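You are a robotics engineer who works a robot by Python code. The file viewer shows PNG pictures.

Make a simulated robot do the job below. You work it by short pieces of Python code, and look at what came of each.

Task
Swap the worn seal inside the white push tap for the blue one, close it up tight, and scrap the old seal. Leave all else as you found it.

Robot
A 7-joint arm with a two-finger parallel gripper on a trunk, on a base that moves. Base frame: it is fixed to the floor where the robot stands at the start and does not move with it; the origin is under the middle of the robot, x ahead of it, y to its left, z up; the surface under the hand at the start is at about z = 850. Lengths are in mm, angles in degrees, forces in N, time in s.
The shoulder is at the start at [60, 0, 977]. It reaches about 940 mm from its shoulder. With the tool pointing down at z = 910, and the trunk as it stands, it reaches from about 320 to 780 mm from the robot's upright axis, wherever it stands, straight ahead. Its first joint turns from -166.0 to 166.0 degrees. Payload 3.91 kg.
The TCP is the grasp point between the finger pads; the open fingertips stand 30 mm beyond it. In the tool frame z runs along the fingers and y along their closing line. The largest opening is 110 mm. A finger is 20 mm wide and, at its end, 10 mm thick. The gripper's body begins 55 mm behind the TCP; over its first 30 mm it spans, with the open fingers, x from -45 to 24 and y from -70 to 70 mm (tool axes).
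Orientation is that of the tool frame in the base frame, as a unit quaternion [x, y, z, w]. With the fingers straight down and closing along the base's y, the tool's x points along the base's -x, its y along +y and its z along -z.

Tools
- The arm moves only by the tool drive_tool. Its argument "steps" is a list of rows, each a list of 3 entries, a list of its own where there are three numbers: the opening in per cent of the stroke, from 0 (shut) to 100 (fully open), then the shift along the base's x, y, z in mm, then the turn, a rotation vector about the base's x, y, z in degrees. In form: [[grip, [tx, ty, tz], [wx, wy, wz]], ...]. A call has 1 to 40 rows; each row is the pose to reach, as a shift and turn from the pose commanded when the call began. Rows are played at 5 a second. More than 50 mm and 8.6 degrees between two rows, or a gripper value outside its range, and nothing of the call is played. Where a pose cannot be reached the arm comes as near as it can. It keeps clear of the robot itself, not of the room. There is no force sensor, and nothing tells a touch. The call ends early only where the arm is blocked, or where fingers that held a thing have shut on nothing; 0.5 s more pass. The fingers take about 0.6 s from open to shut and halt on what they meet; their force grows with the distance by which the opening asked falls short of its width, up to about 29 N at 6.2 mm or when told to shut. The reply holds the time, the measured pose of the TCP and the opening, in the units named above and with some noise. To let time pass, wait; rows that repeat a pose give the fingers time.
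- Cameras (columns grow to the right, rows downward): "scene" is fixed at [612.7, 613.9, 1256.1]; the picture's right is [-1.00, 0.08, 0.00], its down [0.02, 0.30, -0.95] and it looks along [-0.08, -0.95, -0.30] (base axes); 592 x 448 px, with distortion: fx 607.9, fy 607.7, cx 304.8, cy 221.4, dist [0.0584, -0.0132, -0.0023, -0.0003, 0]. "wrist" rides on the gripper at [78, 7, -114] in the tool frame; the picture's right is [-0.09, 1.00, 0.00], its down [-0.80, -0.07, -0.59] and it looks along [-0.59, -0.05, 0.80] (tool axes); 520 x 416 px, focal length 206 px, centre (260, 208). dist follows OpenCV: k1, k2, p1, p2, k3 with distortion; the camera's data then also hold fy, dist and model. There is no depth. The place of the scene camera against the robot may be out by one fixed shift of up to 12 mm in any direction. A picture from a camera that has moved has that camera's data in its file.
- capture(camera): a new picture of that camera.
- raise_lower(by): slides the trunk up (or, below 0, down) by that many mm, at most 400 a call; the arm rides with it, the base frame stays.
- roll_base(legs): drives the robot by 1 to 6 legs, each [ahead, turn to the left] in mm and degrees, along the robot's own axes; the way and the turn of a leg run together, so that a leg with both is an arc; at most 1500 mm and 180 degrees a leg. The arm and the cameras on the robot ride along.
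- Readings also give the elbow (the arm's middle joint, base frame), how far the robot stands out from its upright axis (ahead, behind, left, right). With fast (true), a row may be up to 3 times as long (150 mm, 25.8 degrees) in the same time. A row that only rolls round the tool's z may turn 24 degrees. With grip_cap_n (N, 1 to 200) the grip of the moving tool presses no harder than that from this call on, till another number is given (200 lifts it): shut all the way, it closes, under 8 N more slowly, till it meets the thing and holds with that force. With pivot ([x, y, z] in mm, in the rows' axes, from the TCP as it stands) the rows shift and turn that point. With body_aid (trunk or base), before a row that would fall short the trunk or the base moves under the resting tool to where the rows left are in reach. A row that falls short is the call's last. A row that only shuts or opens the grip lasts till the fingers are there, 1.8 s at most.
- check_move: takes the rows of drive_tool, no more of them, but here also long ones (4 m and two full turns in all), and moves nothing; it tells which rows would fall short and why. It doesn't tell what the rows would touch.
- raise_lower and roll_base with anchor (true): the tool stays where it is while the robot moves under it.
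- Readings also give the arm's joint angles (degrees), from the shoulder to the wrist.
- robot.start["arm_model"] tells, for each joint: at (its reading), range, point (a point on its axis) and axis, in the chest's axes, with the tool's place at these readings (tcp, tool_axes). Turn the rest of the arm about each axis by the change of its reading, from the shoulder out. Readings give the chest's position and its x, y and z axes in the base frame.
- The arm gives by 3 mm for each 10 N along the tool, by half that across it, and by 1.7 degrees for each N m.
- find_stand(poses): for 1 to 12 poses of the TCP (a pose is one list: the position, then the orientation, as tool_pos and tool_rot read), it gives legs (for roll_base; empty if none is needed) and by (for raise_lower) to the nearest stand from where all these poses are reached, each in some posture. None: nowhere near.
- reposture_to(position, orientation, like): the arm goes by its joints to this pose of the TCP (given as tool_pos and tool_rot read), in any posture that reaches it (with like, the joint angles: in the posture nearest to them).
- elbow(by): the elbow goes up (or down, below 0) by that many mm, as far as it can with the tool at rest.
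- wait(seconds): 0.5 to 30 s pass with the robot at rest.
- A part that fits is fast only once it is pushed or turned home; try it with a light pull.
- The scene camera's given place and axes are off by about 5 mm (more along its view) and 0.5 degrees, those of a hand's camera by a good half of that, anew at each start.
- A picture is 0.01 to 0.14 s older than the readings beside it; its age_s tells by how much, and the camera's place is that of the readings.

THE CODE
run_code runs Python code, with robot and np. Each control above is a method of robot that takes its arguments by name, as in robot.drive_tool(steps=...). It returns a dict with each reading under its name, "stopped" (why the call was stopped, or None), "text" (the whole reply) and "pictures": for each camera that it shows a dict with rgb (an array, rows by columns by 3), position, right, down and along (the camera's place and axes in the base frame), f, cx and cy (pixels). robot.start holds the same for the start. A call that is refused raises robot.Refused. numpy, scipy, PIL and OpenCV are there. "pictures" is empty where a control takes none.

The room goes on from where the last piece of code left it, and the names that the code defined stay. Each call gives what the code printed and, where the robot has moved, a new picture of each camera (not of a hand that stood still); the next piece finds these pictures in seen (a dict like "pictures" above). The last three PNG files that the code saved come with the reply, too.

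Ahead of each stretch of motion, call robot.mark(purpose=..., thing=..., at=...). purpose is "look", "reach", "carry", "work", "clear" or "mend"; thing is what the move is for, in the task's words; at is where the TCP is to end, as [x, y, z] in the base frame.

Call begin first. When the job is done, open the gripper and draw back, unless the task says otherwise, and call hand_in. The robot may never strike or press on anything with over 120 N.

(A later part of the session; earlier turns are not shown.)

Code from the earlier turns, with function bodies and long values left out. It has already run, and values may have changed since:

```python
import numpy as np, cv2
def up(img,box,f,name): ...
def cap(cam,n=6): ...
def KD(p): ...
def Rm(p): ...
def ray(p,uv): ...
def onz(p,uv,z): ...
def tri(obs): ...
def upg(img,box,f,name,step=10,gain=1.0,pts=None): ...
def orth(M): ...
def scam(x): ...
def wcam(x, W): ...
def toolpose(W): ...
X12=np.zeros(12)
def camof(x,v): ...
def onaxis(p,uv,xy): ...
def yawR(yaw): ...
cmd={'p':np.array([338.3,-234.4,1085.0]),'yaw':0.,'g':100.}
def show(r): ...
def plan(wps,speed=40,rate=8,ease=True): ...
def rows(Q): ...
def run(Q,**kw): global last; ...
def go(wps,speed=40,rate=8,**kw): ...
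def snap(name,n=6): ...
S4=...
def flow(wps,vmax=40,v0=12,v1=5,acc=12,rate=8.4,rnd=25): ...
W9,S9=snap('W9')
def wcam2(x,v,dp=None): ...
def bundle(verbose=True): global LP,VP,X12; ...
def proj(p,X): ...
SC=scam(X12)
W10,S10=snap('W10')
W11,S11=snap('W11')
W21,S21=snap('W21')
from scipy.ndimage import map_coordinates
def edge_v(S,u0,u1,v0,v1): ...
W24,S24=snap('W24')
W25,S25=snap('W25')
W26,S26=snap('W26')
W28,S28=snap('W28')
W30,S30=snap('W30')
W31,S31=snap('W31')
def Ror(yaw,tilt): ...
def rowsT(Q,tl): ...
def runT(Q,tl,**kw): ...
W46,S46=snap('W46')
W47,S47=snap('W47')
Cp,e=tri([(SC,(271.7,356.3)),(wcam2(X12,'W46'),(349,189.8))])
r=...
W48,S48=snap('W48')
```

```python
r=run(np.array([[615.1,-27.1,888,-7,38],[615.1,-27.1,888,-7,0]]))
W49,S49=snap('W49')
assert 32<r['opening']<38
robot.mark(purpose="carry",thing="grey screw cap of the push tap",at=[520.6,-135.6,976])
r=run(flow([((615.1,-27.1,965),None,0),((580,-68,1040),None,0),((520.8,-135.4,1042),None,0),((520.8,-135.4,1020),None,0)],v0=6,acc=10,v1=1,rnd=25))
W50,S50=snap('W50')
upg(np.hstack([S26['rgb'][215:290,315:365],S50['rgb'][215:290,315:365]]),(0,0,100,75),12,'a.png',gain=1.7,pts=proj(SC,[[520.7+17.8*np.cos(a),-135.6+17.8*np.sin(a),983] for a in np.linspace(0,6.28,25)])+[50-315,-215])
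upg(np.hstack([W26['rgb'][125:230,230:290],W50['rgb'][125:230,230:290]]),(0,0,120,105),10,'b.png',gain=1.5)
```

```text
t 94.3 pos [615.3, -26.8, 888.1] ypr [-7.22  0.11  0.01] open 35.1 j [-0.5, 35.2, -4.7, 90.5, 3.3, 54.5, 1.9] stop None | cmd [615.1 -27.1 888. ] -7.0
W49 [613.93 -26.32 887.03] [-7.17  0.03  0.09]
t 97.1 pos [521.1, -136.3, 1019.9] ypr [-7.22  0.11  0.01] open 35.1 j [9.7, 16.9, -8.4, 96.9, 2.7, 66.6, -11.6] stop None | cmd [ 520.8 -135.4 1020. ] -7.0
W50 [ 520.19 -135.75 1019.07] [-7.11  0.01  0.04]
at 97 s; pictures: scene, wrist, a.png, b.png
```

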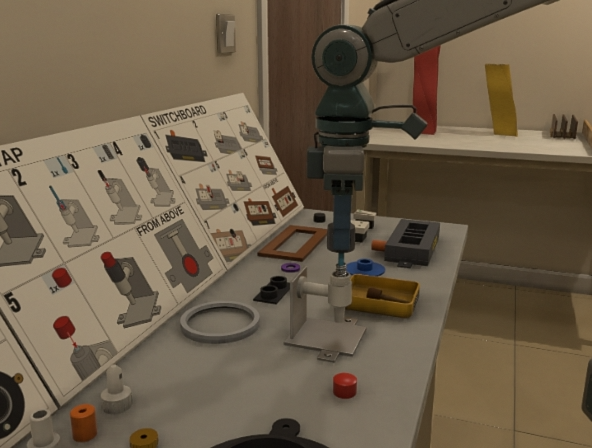

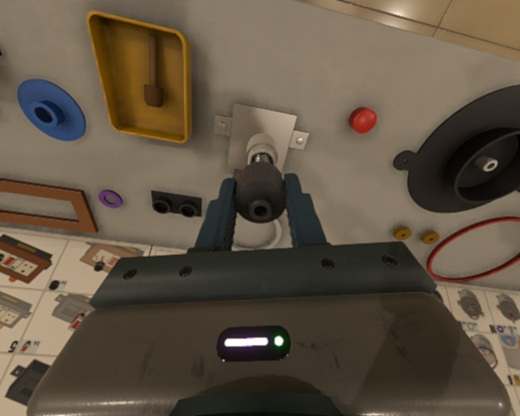

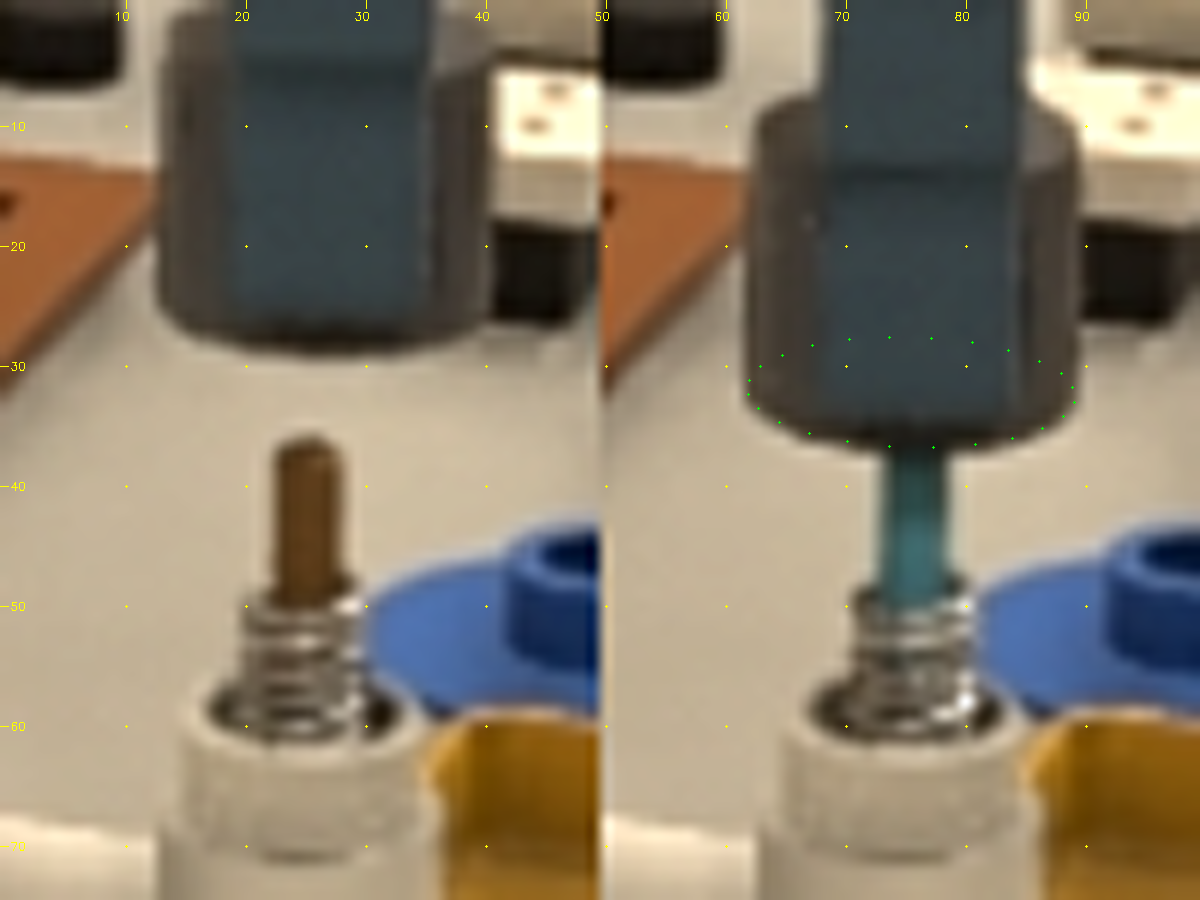

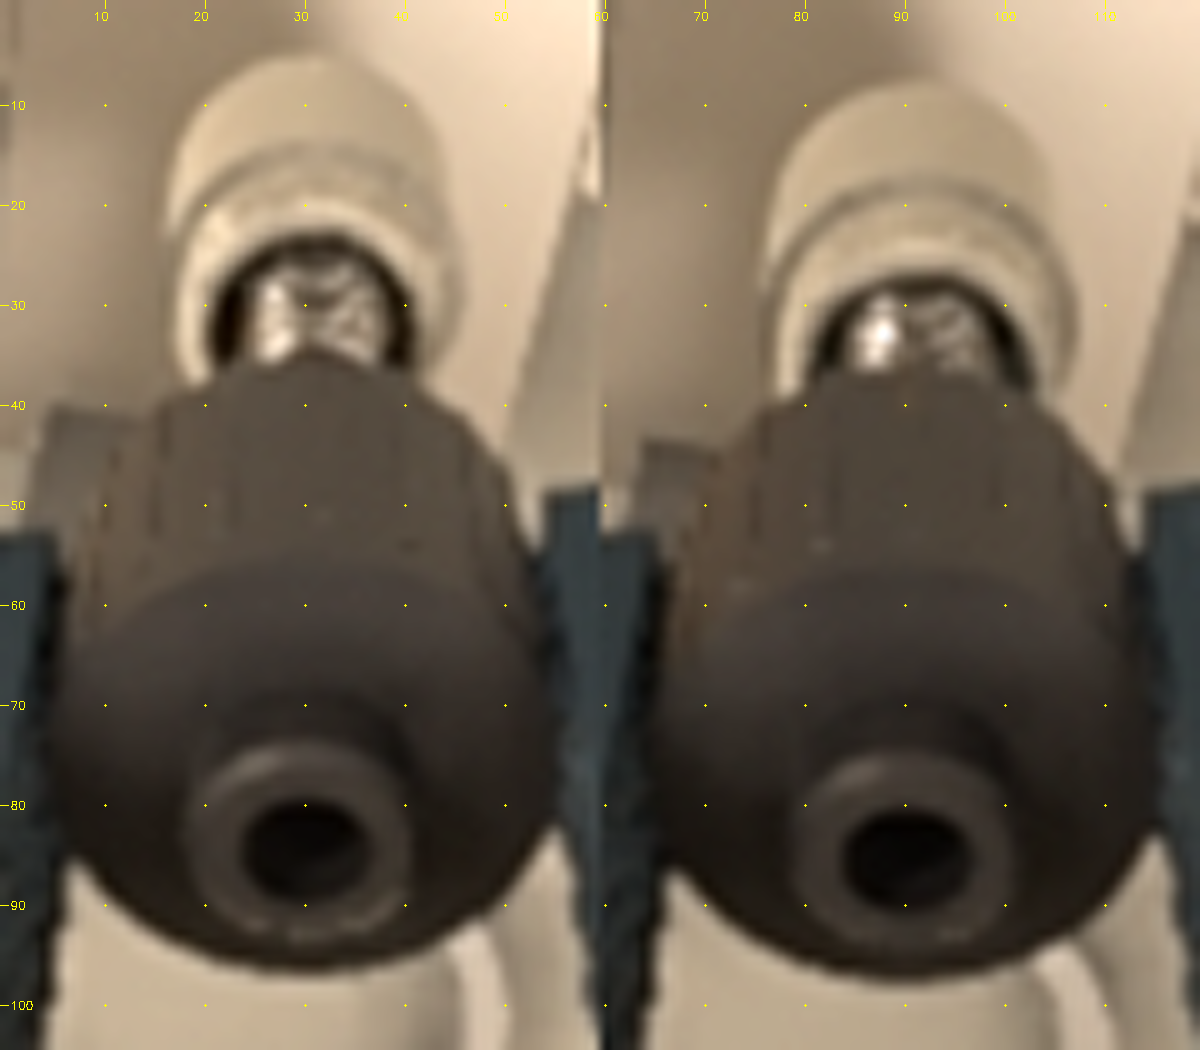

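```python
r=run(flow([((520.7,-133.9,1012),None,0),((520.7,-133.9,990),None,0)],vmax=9,v0=4,acc=4,v1=2,rnd=3))
W51,S51=snap('W51')
upg(np.hstack([S25['rgb'][235:310,315:365],S51['rgb'][235:310,315:365]]),(0,0,100,75),12,'a.png',gain=1.7,pts=proj(SC,[[520.7+17.8*np.cos(a),-135.6+17.8*np.sin(a),953] for a in np.linspace(0,6.28,25)])+[50-315,-235])
upg(np.hstack([W21['rgb'][135:230,230:290],W51['rgb'][135:230,230:290]]),(0,0,120,95),10,'b.png',gain=1.5)
```

```text
t 98.5 pos [521.9, -133.9, 988.8] ypr [-7.22  0.11  0.01] open 35.1 j [9.5, 18.3, -8.2, 100.1, 2.9, 62.0, -11.5] stop None | cmd [ 520.7 -133.9  990. ] -7.0
W51 [ 520.01 -134.06  987.63] [-7.06  0.11  0.05]
at 99 s; pictures: scene, wrist, a.png, b.png
```

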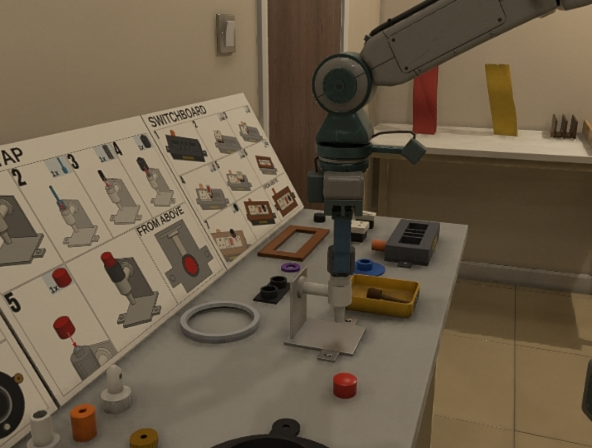

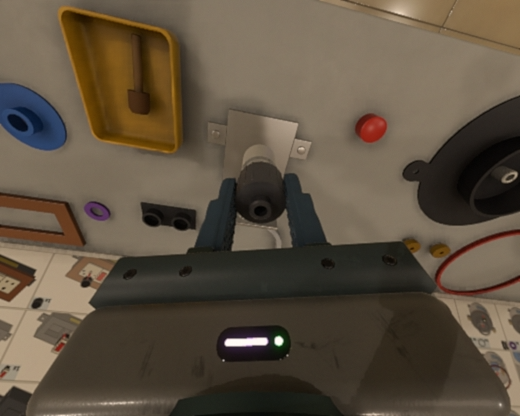

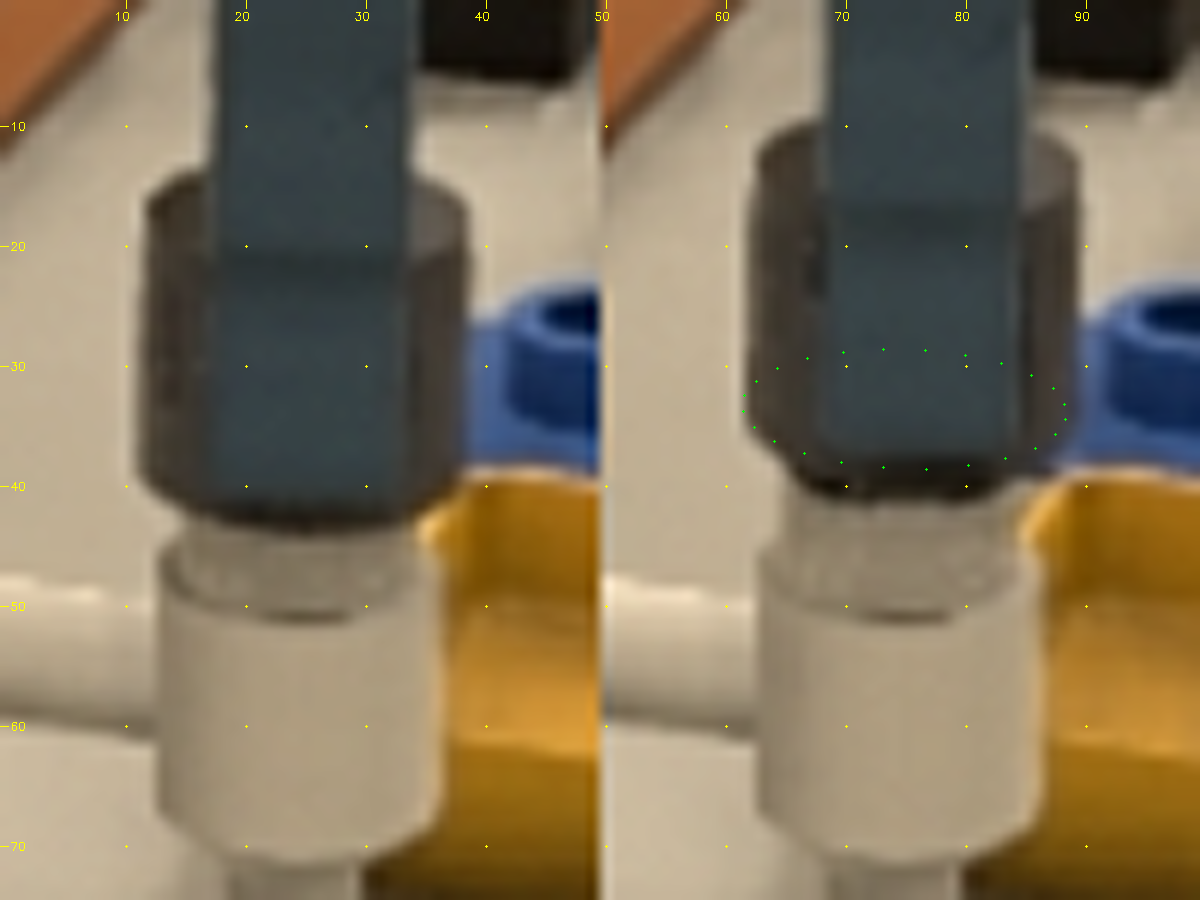

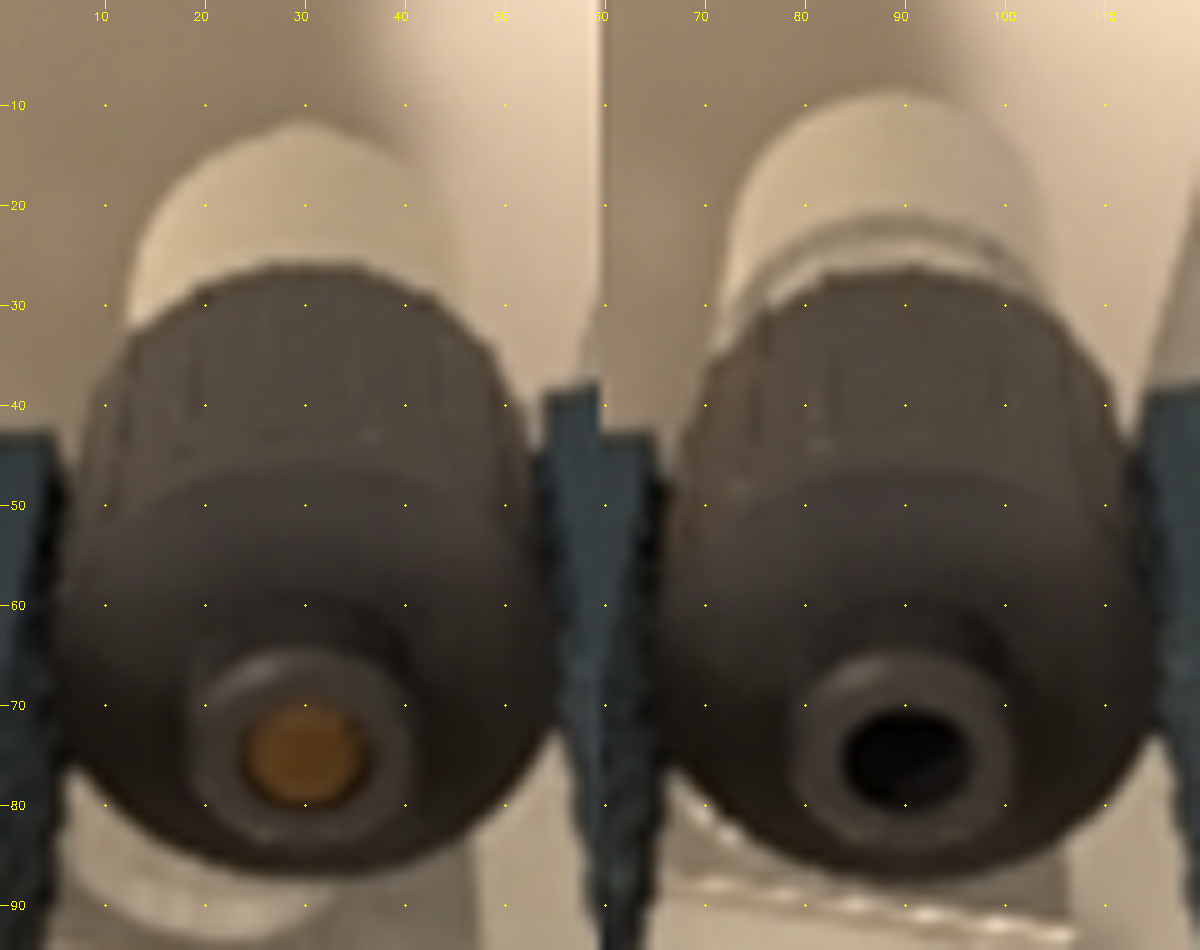

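```python
r=run(flow([((521.1,-134.5,987),None,0),((521.1,-134.6,975),None,0)],vmax=4,v0=3,acc=3,v1=1,rnd=1))
W52,S52=snap('W52')
upg(np.hstack([S24['rgb'][235:310,315:365],S52['rgb'][235:310,315:365]]),(0,0,100,75),12,'a.png',gain=1.7)
upg(np.hstack([W24['rgb'][135:230,230:290],W52['rgb'][135:230,230:290]]),(0,0,120,95),10,'b.png',gain=2)
```

```text
t 99.7 pos [521.7, -134.6, 978.5] ypr [-7.22  0.   -0.  ] open 35.1 j [9.7, 19.1, -8.2, 101.0, 3.1, 60.2, -11.8] stop None | cmd [ 521.1 -134.6  975. ] -7.0
W52 [ 519.77 -135.6   977.42] [-7.26  0.05  0.02]
at 100 s; pictures: scene, wrist, a.png, b.png
```

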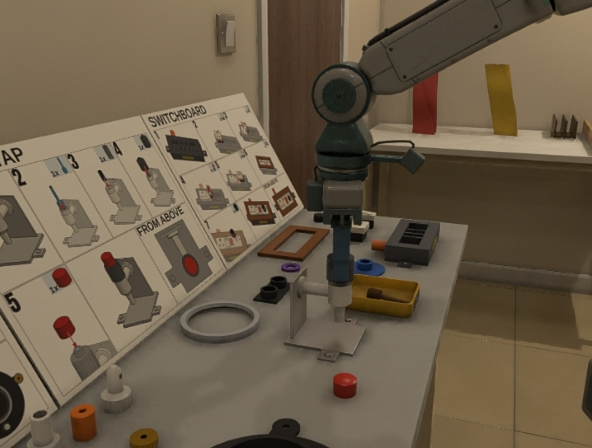

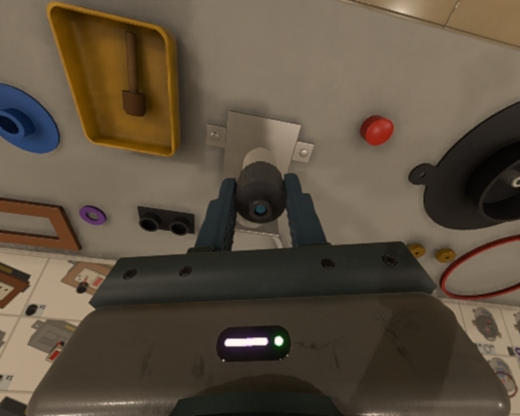

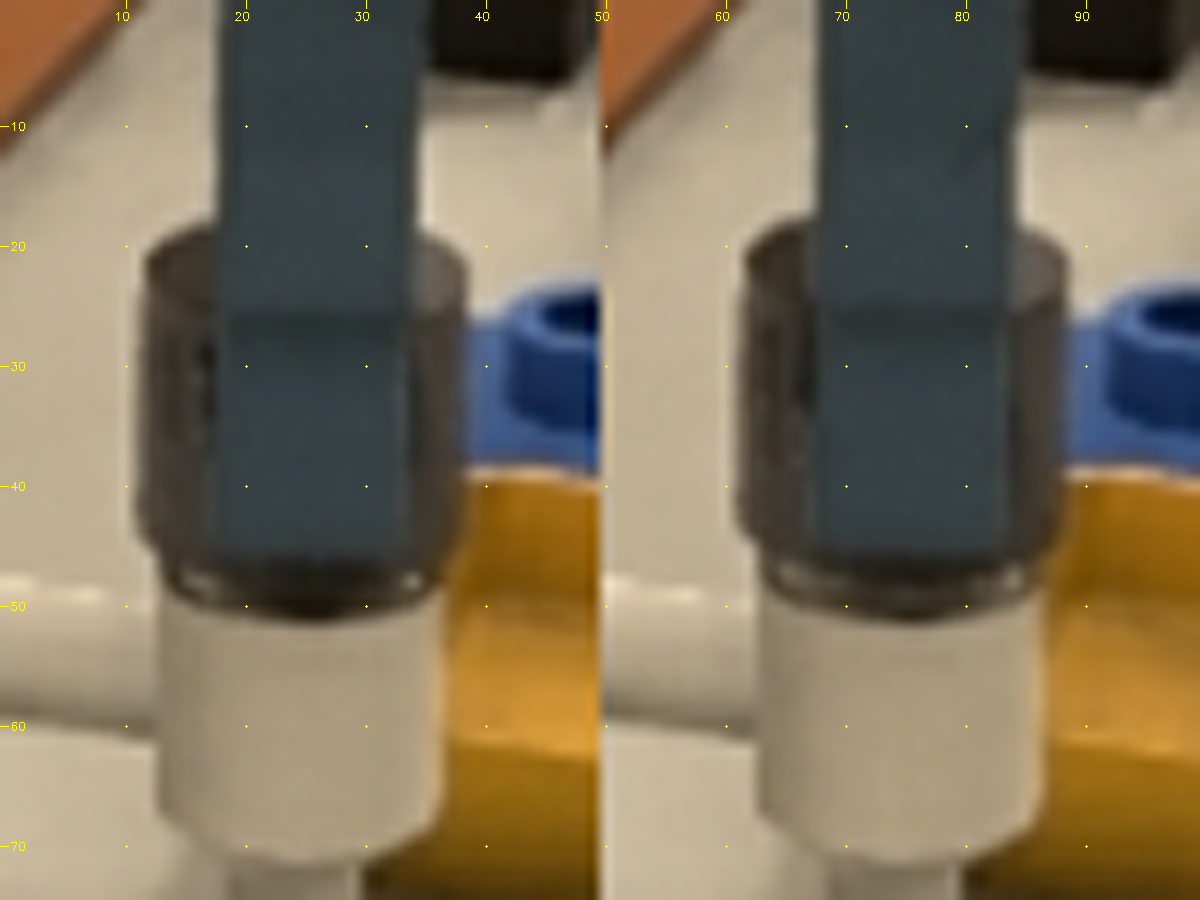

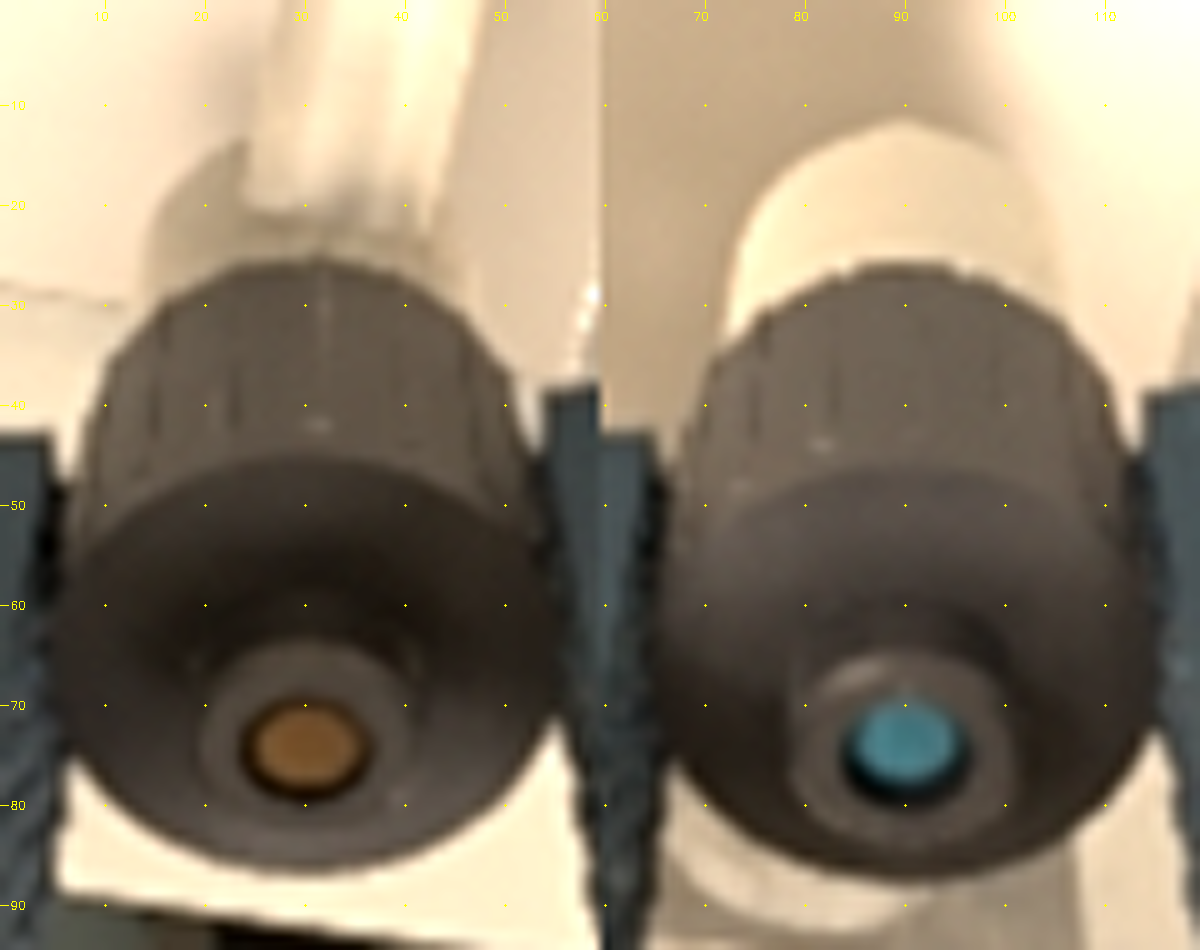

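```python
robot.mark(purpose="work",thing="grey screw cap of the push tap",at=[521,-135,971])
r=run(plan([((521,-134.9,974.2),-187,0)],rate=17))
W53,S53=snap('W53')
print([edge_v(S,329,332,248,264).round(2) for S in (S4,S24,S52,S53)])
upg(np.hstack([S52['rgb'][235:310,315:365],S53['rgb'][235:310,315:365]]),(0,0,100,75),12,'a.png',gain=1.7)
upg(np.hstack([W52['rgb'][135:230,230:290],W53['rgb'][135:230,230:290]]),(0,0,120,95),10,'b.png',gain=2)
```

```text
t 102.5 pos [521.5, -134.8, 976.0] ypr [ 1.7335e+02 -1.1000e-01 -1.0000e-02] open 35.1 j [-18.4, 24.4, -44.7, 101.1, 19.2, 62.3, 153.9] stop None | cmd [ 521.  -134.9  974.2] -187.0
W53 [ 520.4  -136.14  976.51] [ 1.7335e+02 -1.3000e-01 -7.0000e-02]
[np.float64(257.81), np.float64(253.74), np.float64(253.35), np.float64(253.87)]
at 102 s; pictures: scene, wrist, a.png, b.png
```

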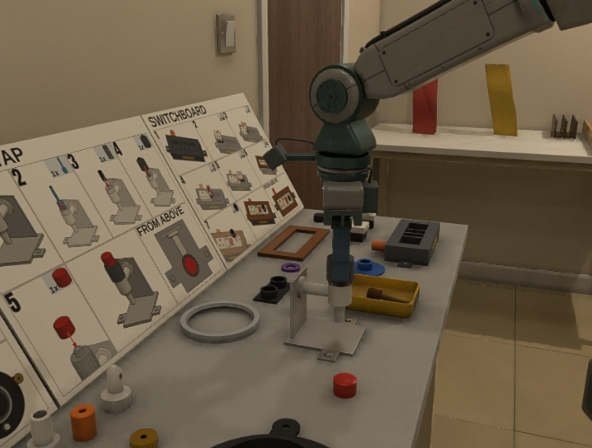

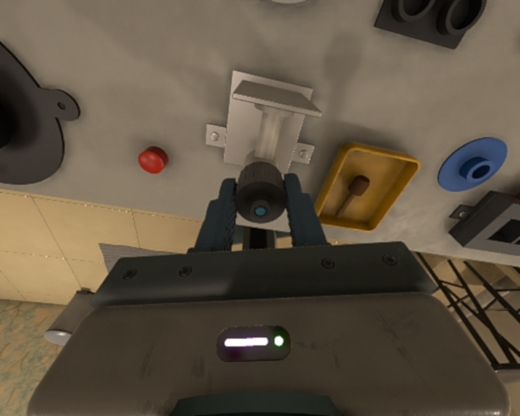

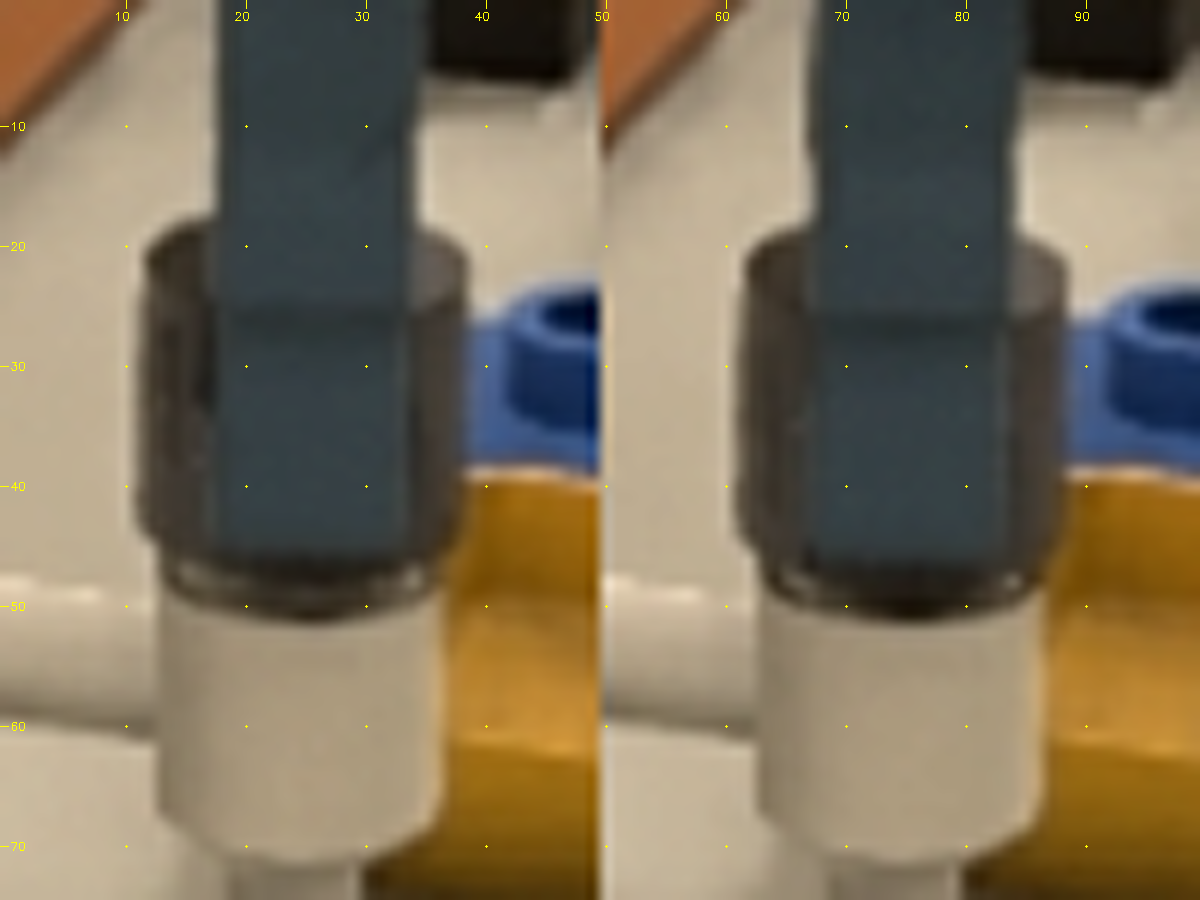

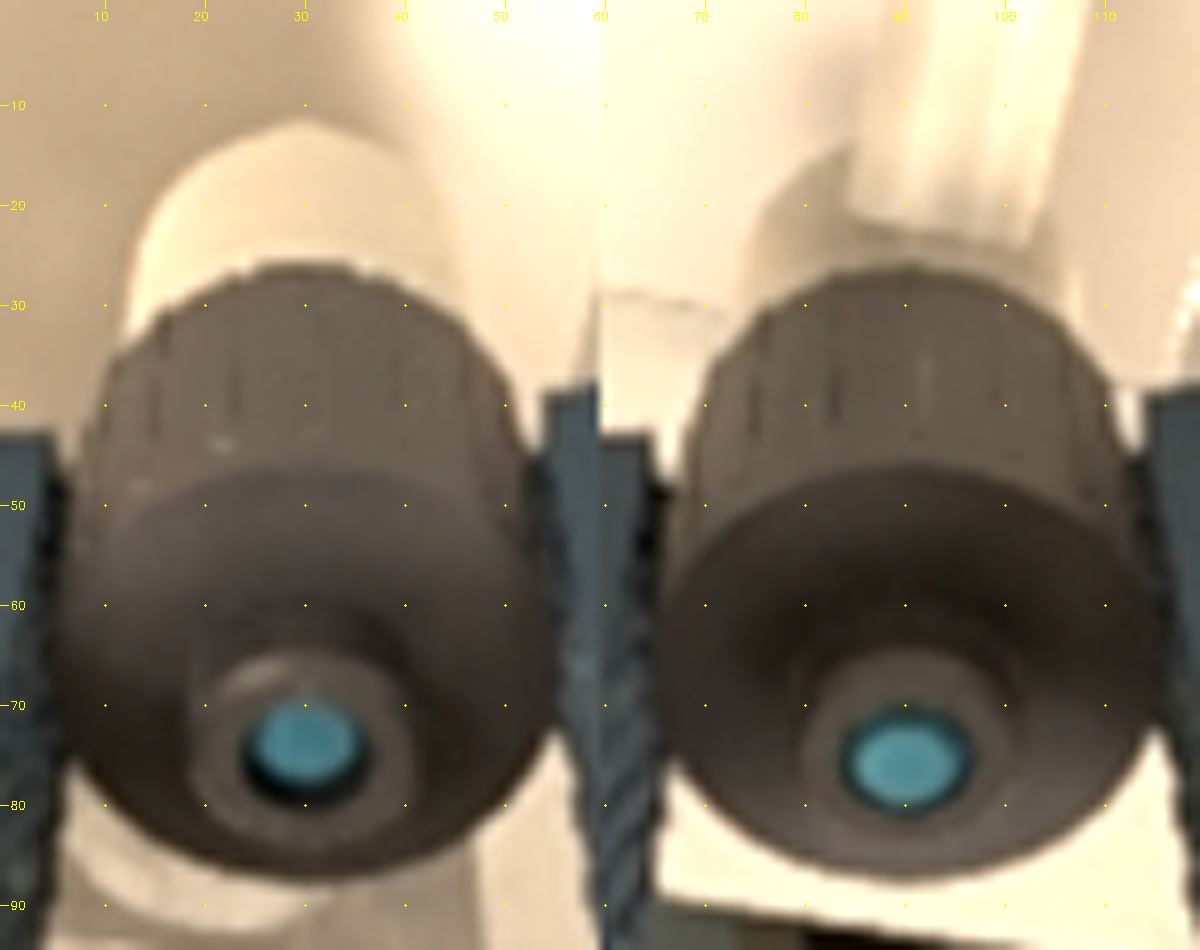

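```python
def rewind(z,y1=150):
    y0=cmd['yaw'];n=int(np.ceil(abs(y1-y0)/22))
    Q=[[521,-135.1,z,y0,44]]+[[520.9,-135.2,z,y,44] for y in np.linspace(y0,y1,n+1)[1:]]
    run(np.array([[*cmd['p'],y0,44]],float))
    r=run(np.array(Q[1:]+[[520.9,-135.2,z,y1,0]],float));return r
r=rewind(976.5)
W54,S54=snap('W54')
assert r['stopped'] is None and 33<r['opening']<37
r=run(plan([((520.9,-135.2,973.6),-187,0)],rate=19))
W55,S55=snap('W55')
print([edge_v(S,329,332,248,264).round(2) for S in (S4,S52,S53,S55)])
upg(np.hstack([S53['rgb'][235:310,315:365],S55['rgb'][235:310,315:365]]),(0,0,100,75),12,'a.png',gain=1.7)
upg(np.hstack([W54['rgb'][135:230,230:290],W55['rgb'][135:230,230:290]]),(0,0,120,95),10,'b.png',gain=2)
```

```text
t 103.0 pos [522.5, -135.3, 974.0] ypr [ 1.7323e+02 -1.1000e-01 -1.2000e-01] open 49.2 j [-18.3, 24.6, -44.6, 101.4, 19.3, 61.9, 153.8] stop None | cmd [ 521.  -134.9  974.2] -187.0
Traceback (most recent call last):
  File "code46", line 7, in <module>
    r=rewind(976.5)
  File "code46", line 6, in rewind
    r=run(np.array(Q[1:]+[[520.9,-135.2,z,y1,0]],float));return r
  File "code6", line 37, in run
    r=robot.drive_tool(steps=rows(Q),**kw); last=r
Refused: row 1 steps farther than a row can; nothing moved
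at 103 s; pictures: scene, wrist
```

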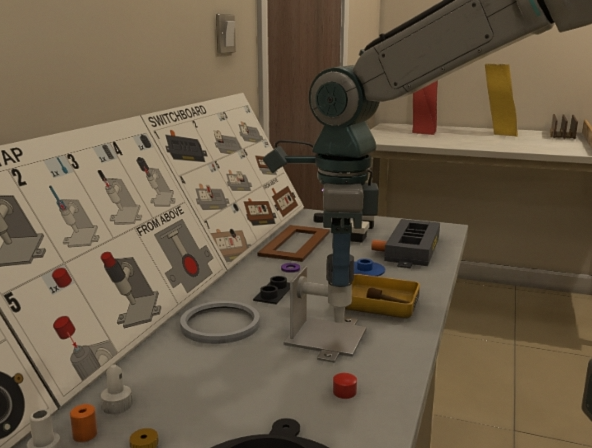

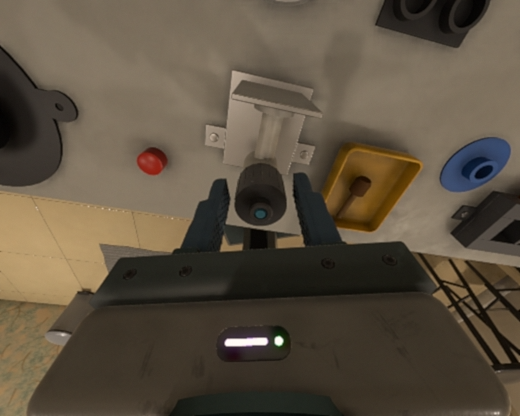

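```python
def rewind(z,y1=150):
    if cmd['g']<40: run(np.array([[*cmd['p'],cmd['yaw'],44]],float))
    Q=plan([((520.8,-135.2,z),y1,44)],rate=22.5)
    q=Q[-1].copy();q[4]=0
    return run(np.vstack([Q,q]))
r=rewind(976.3)
W54,S54=snap('W54')
assert r['stopped'] is None and 33<r['opening']<37
r=run(plan([((520.8,-135.2,973.5),-187,0)],rate=19))
W55,S55=snap('W55')
print([edge_v(S,329,332,248,264).round(2) for S in (S4,S52,S53,S55)])
upg(np.hstack([S53['rgb'][235:310,315:365],S55['rgb'][235:310,315:365]]),(0,0,100,75),12,'a.png',gain=1.7)
upg(np.hstack([W54['rgb'][135:230,230:290],W55['rgb'][135:230,230:290]]),(0,0,120,95),10,'b.png',gain=2)
```

```text
t 107.1 pos [520.3, -135.6, 975.7] ypr [1.502e+02 1.100e-01 3.000e-02] open 35.1 j [31.3, 19.9, 18.7, 101.2, -7.3, 60.3, -160.3] stop None | cmd [ 520.8 -135.2  976.3] 150.0
W54 [ 520.79 -133.81  975.76] [ 1.5046e+02  2.4000e-01 -2.0000e-02]
t 111.3 pos [521.4, -135.6, 973.4] ypr [ 1.7289e+02  1.0000e-02 -1.1000e-01] open 35.1 j [-17.8, 24.4, -44.0, 101.3, 19.0, 62.1, 154.4] stop None | cmd [ 520.8 -135.2  973.5] -187.0
W55 [ 519.98 -134.67  972.94] [1.7293e+02 1.0000e-01 3.0000e-02]
[np.float64(257.81), np.float64(253.35), np.float64(253.87), np.float64(254.91)]
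at 111 s; pictures: scene, wrist, a.png, b.png
```

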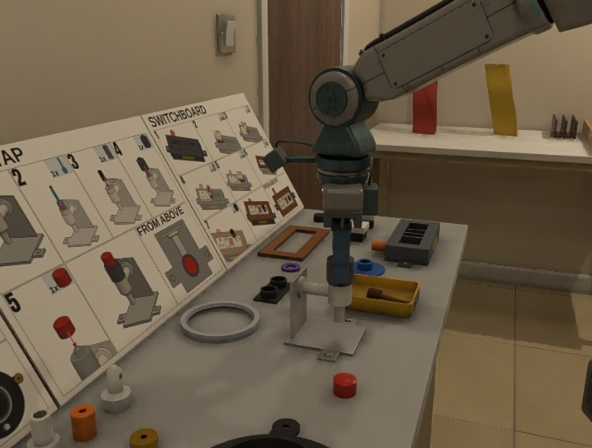

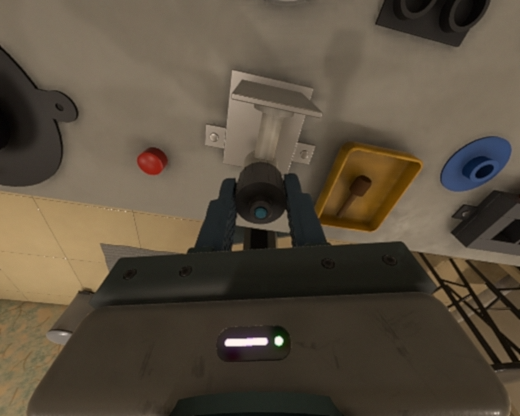

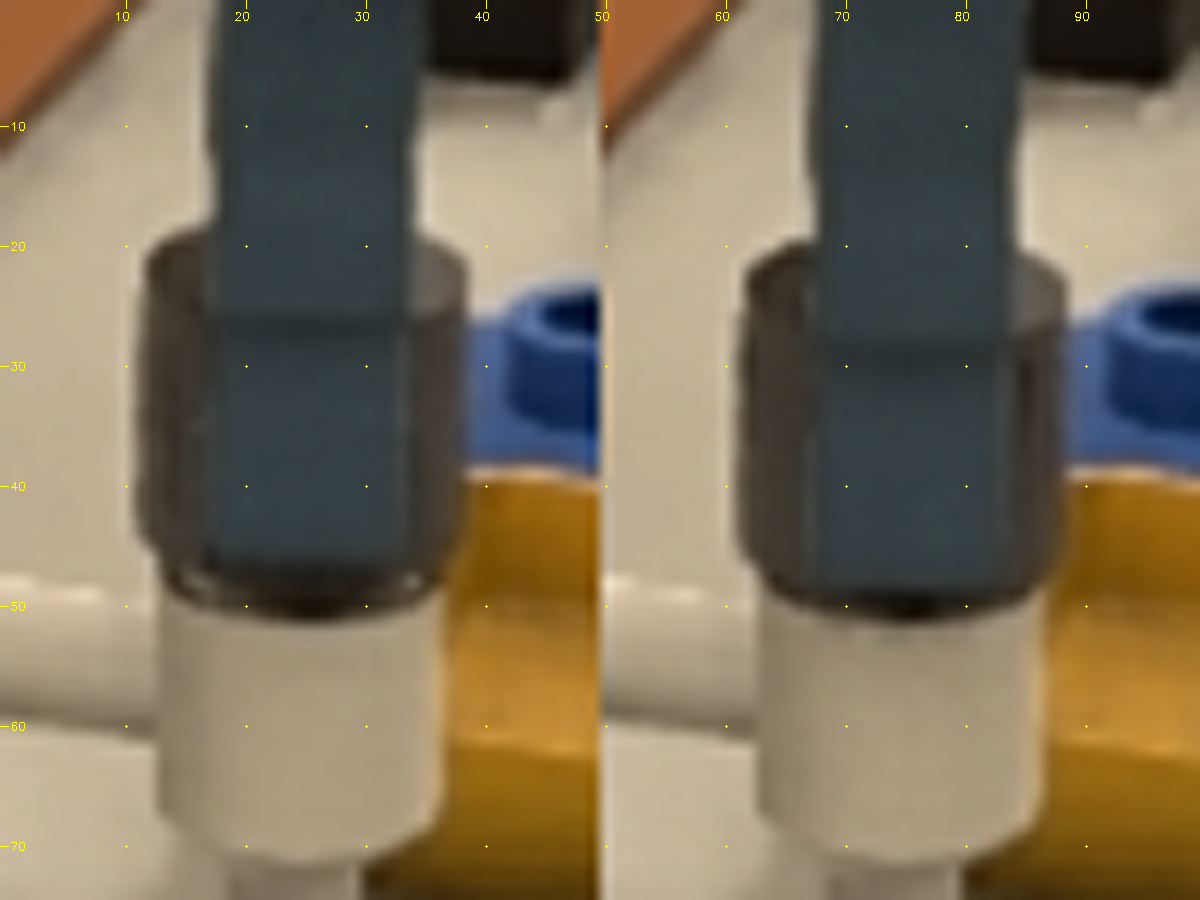

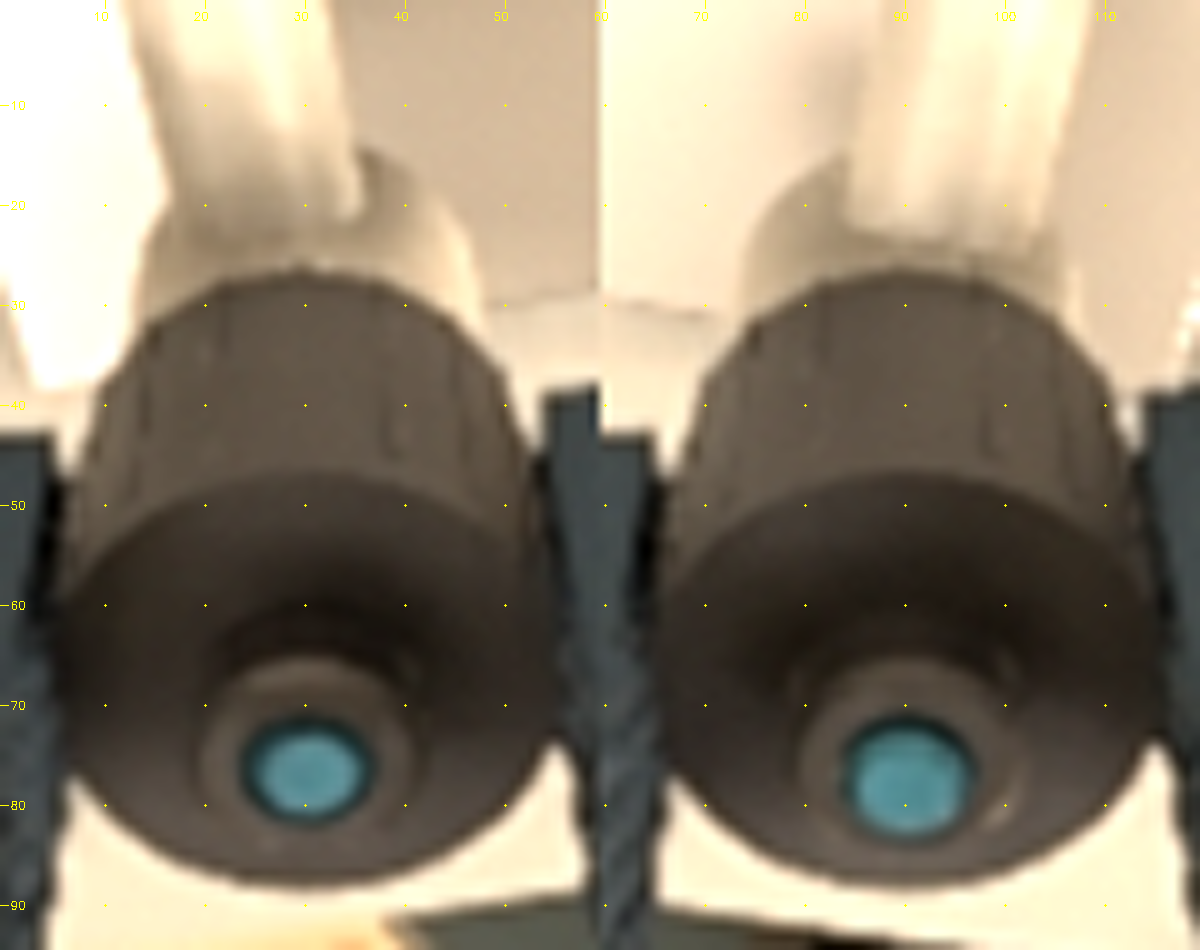

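```python
r=rewind(974.2)
W56,S56=snap('W56')
assert r['stopped'] is None and 33<r['opening']<37
r=run(plan([((520.8,-135.2,971.5),-187,0)],rate=19))
W57,S57=snap('W57')
print([edge_v(S,329,332,248,264).round(2) for S in (S4,S11,S53,S55,S57)])
upg(np.hstack([S11['rgb'][235:310,315:365],S57['rgb'][235:310,315:365]]),(0,0,100,75),12,'a.png',gain=1.7)
upg(np.hstack([W56['rgb'][135:230,230:290],W57['rgb'][135:230,230:290]]),(0,0,120,95),10,'b.png',gain=2)
```

```text
t 111.8 pos [521.5, -136.8, 973.4] ypr [172.66   0.    -0.  ] open 48.9 j [-17.8, 24.3, -44.1, 101.4, 19.0, 62.0, 154.5] stop None | cmd [ 520.8 -135.2  973.5] -187.0
t 116.3 pos [521.0, -134.8, 972.3] ypr [ 1.5009e+02  3.0000e-02 -1.1000e-01] open 35.1 j [31.6, 20.1, 19.2, 101.3, -7.6, 60.1, -159.8] stop None | cmd [ 520.8 -135.2  974.2] 150.0
W56 [ 520.01 -135.09  972.07] [ 1.5023e+02  2.7000e-01 -4.0000e-02]
t 120.5 pos [521.8, -133.7, 970.7] ypr [1.7289e+02 2.3000e-01 1.0000e-02] open 35.1 j [-18.0, 24.7, -44.2, 101.5, 19.1, 61.7, 154.3] stop None | cmd [ 520.8 -135.2  971.5] -187.0
W57 [ 520.55 -134.85  969.99] [ 1.7297e+02  1.0000e-01 -1.8000e-01]
[np.float64(257.81), np.float64(256.86), np.float64(253.87), np.float64(254.91), np.float64(256.48)]
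at 120 s; pictures: scene, wrist, a.png, b.png
```

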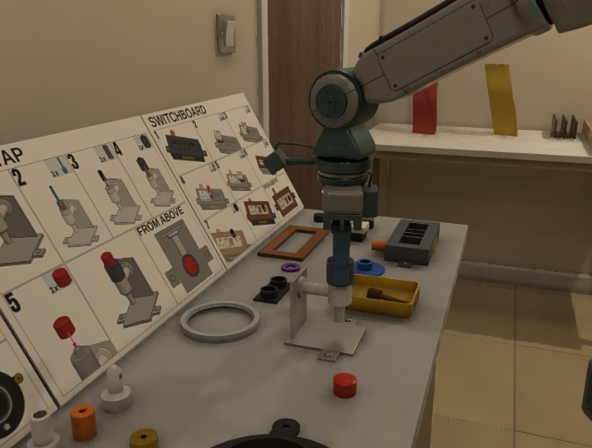

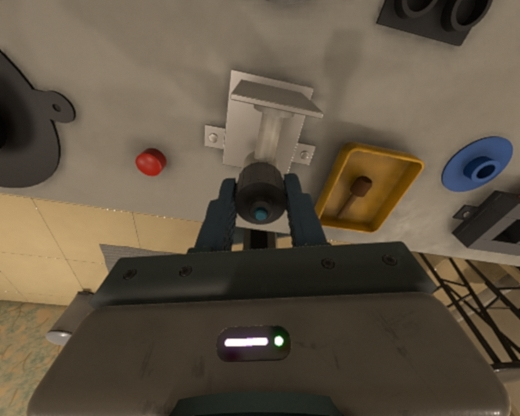

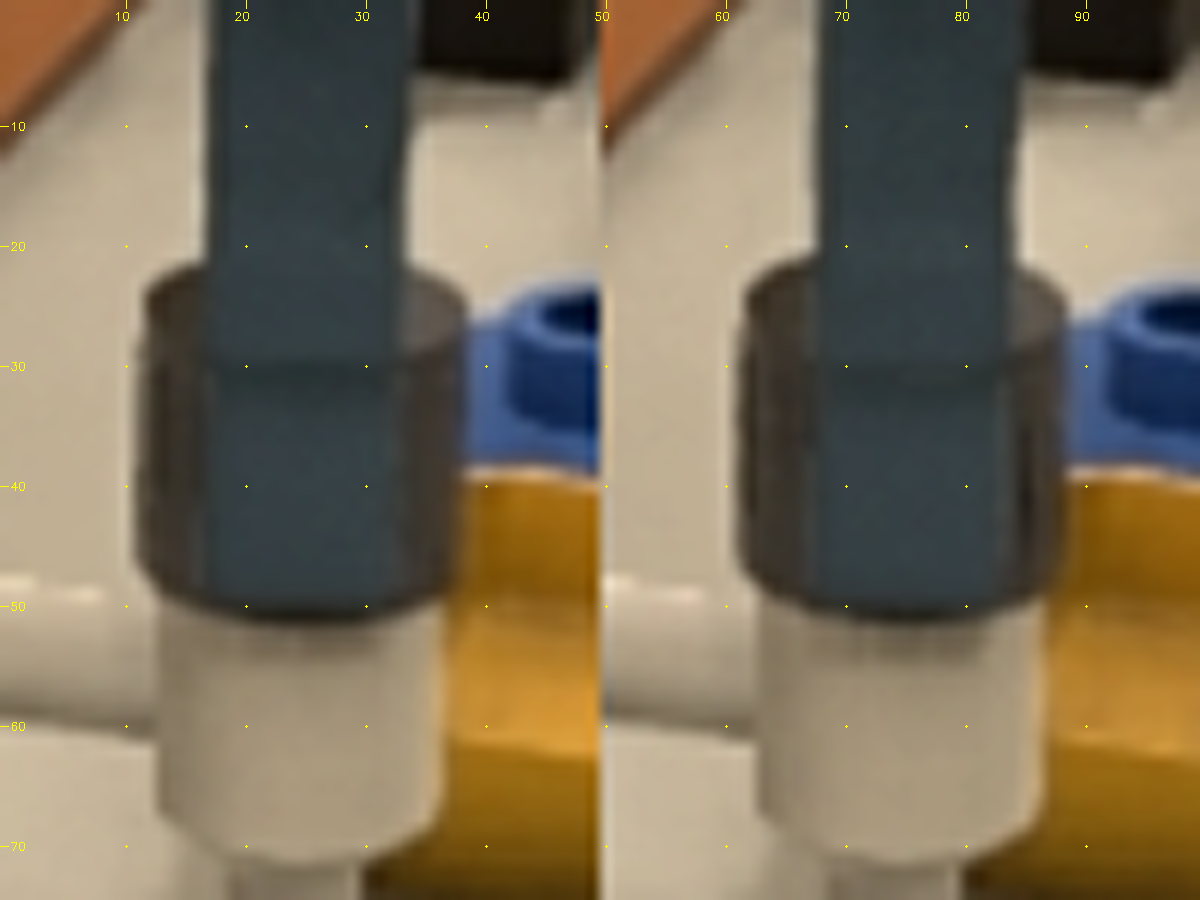

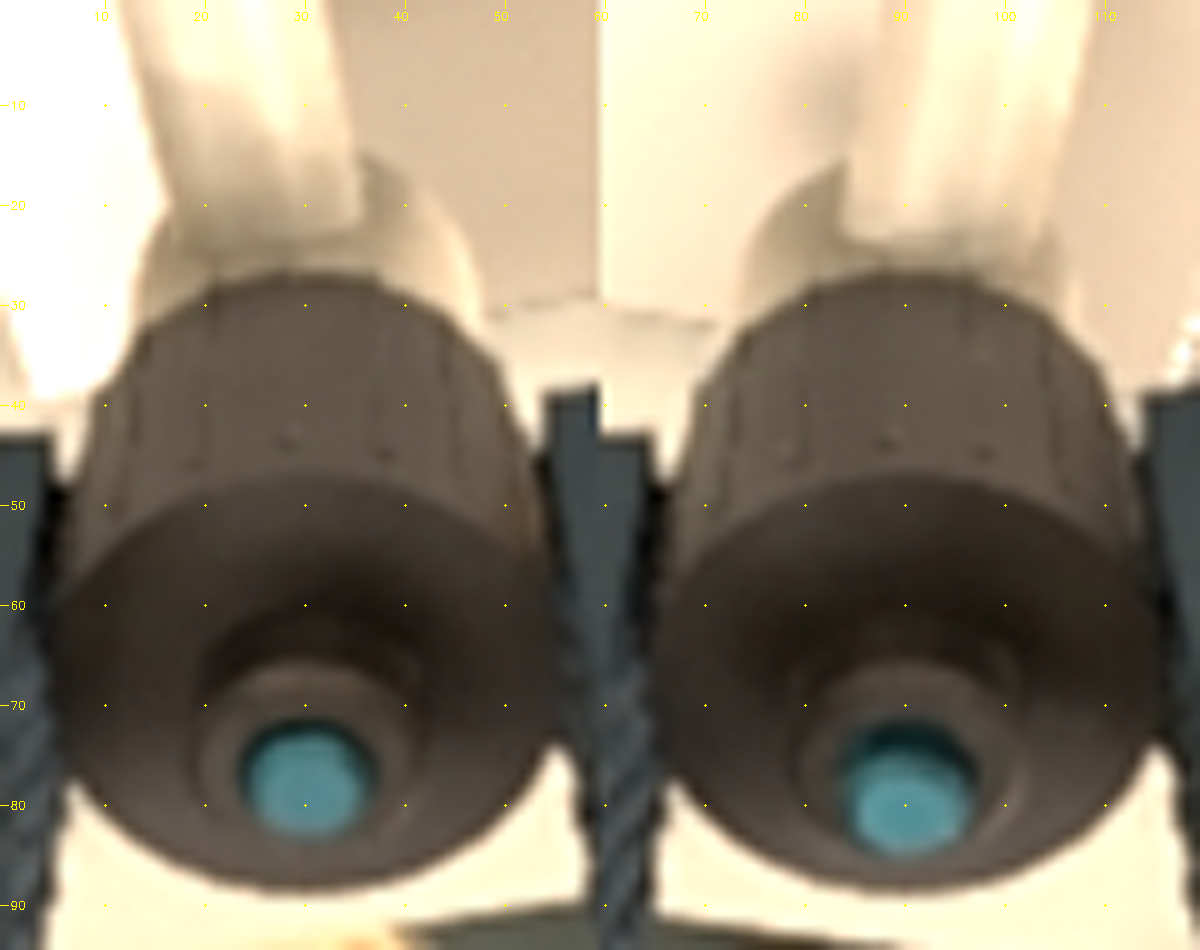

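```python
from scipy.ndimage import gaussian_filter1d
cT=wcam2(X12,'W9')
ANG=np.arange(-65,65.1,.5)
def strip(W):
    zs=np.arange(8,38,.5)
    P=np.array([[-.3+17.5*np.cos(np.radians(a)),17.5*np.sin(np.radians(a)),z] for z in zs for a in ANG])
    uv=proj(cT,cT['T']+P@cT['Rt'].T)
    return map_coordinates(W['rgbf'].mean(2),[uv[:,1],uv[:,0]],order=3).reshape(len(zs),-1)
def prof(W):
    s=strip(W)[14:44].mean(0); return s-gaussian_filter1d(s,10)
def slip(Wa,Wb):
    a,b=prof(Wa),prof(Wb);sh=np.arange(-22,23)
    c=[np.corrcoef(a[30:-30],np.roll(b,-k)[30:-30])[0,1] for k in sh]
    return sh[np.argmax(c)]*.5,round(max(c),2)
print(slip(W54,W55),slip(W56,W57),slip(W10,W11))
r=rewind(972.6)
W58,S58=snap('W58')
assert r['stopped'] is None and 33<r['opening']<37
r=run(plan([((520.8,-135.2,970.8),-62,0)],rate=19))
W59,S59=snap('W59');print(slip(W58,W59))
upg(np.hstack([S4['rgb'][235:310,315:365],S59['rgb'][235:310,315:365]]),(0,0,100,75),12,'a.png',gain=1.7)
upg(np.hstack([W58['rgb'][135:230,230:290],W59['rgb'][135:230,230:290]]),(0,0,120,95),10,'b.png',gain=2)
```

```text
(np.float64(0.0), np.float64(0.92)) (np.float64(0.0), np.float64(0.98)) (np.float64(0.0), np.float64(0.98))
t 121.0 pos [521.6, -134.9, 970.0] ypr [1.7278e+02 2.3000e-01 1.0000e-02] open 48.1 j [-18.0, 24.7, -44.1, 101.6, 19.1, 61.5, 154.4] stop None | cmd [ 520.8 -135.2  971.5] -187.0
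t 125.3 pos [520.2, -134.0, 972.6] ypr [1.5034e+02 1.1000e-01 3.0000e-02] open 35.2 j [32.1, 20.0, 19.8, 101.7, -7.7, 59.6, -159.8] stop None | cmd [ 520.8 -135.2  972.6] 150.0
W58 [ 520.21 -133.46  971.36] [1.5027e+02 5.0000e-02 0.0000e+00]
t 128.3 pos [522.2, -135.3, 970.5] ypr [-6.201e+01 -6.000e-02  1.000e-01] open 35.2 j [2.4, 20.0, -17.4, 101.6, 6.9, 59.3, 39.6] stop None | cmd [ 520.8 -135.2  970.8] -62.0
W59 [ 520.88 -135.78  970.2 ] [-6.199e+01 -1.100e-01  5.000e-02]
(np.float64(0.0), np.float64(0.8))
at 128 s; pictures: scene, wrist, a.png, b.png
```

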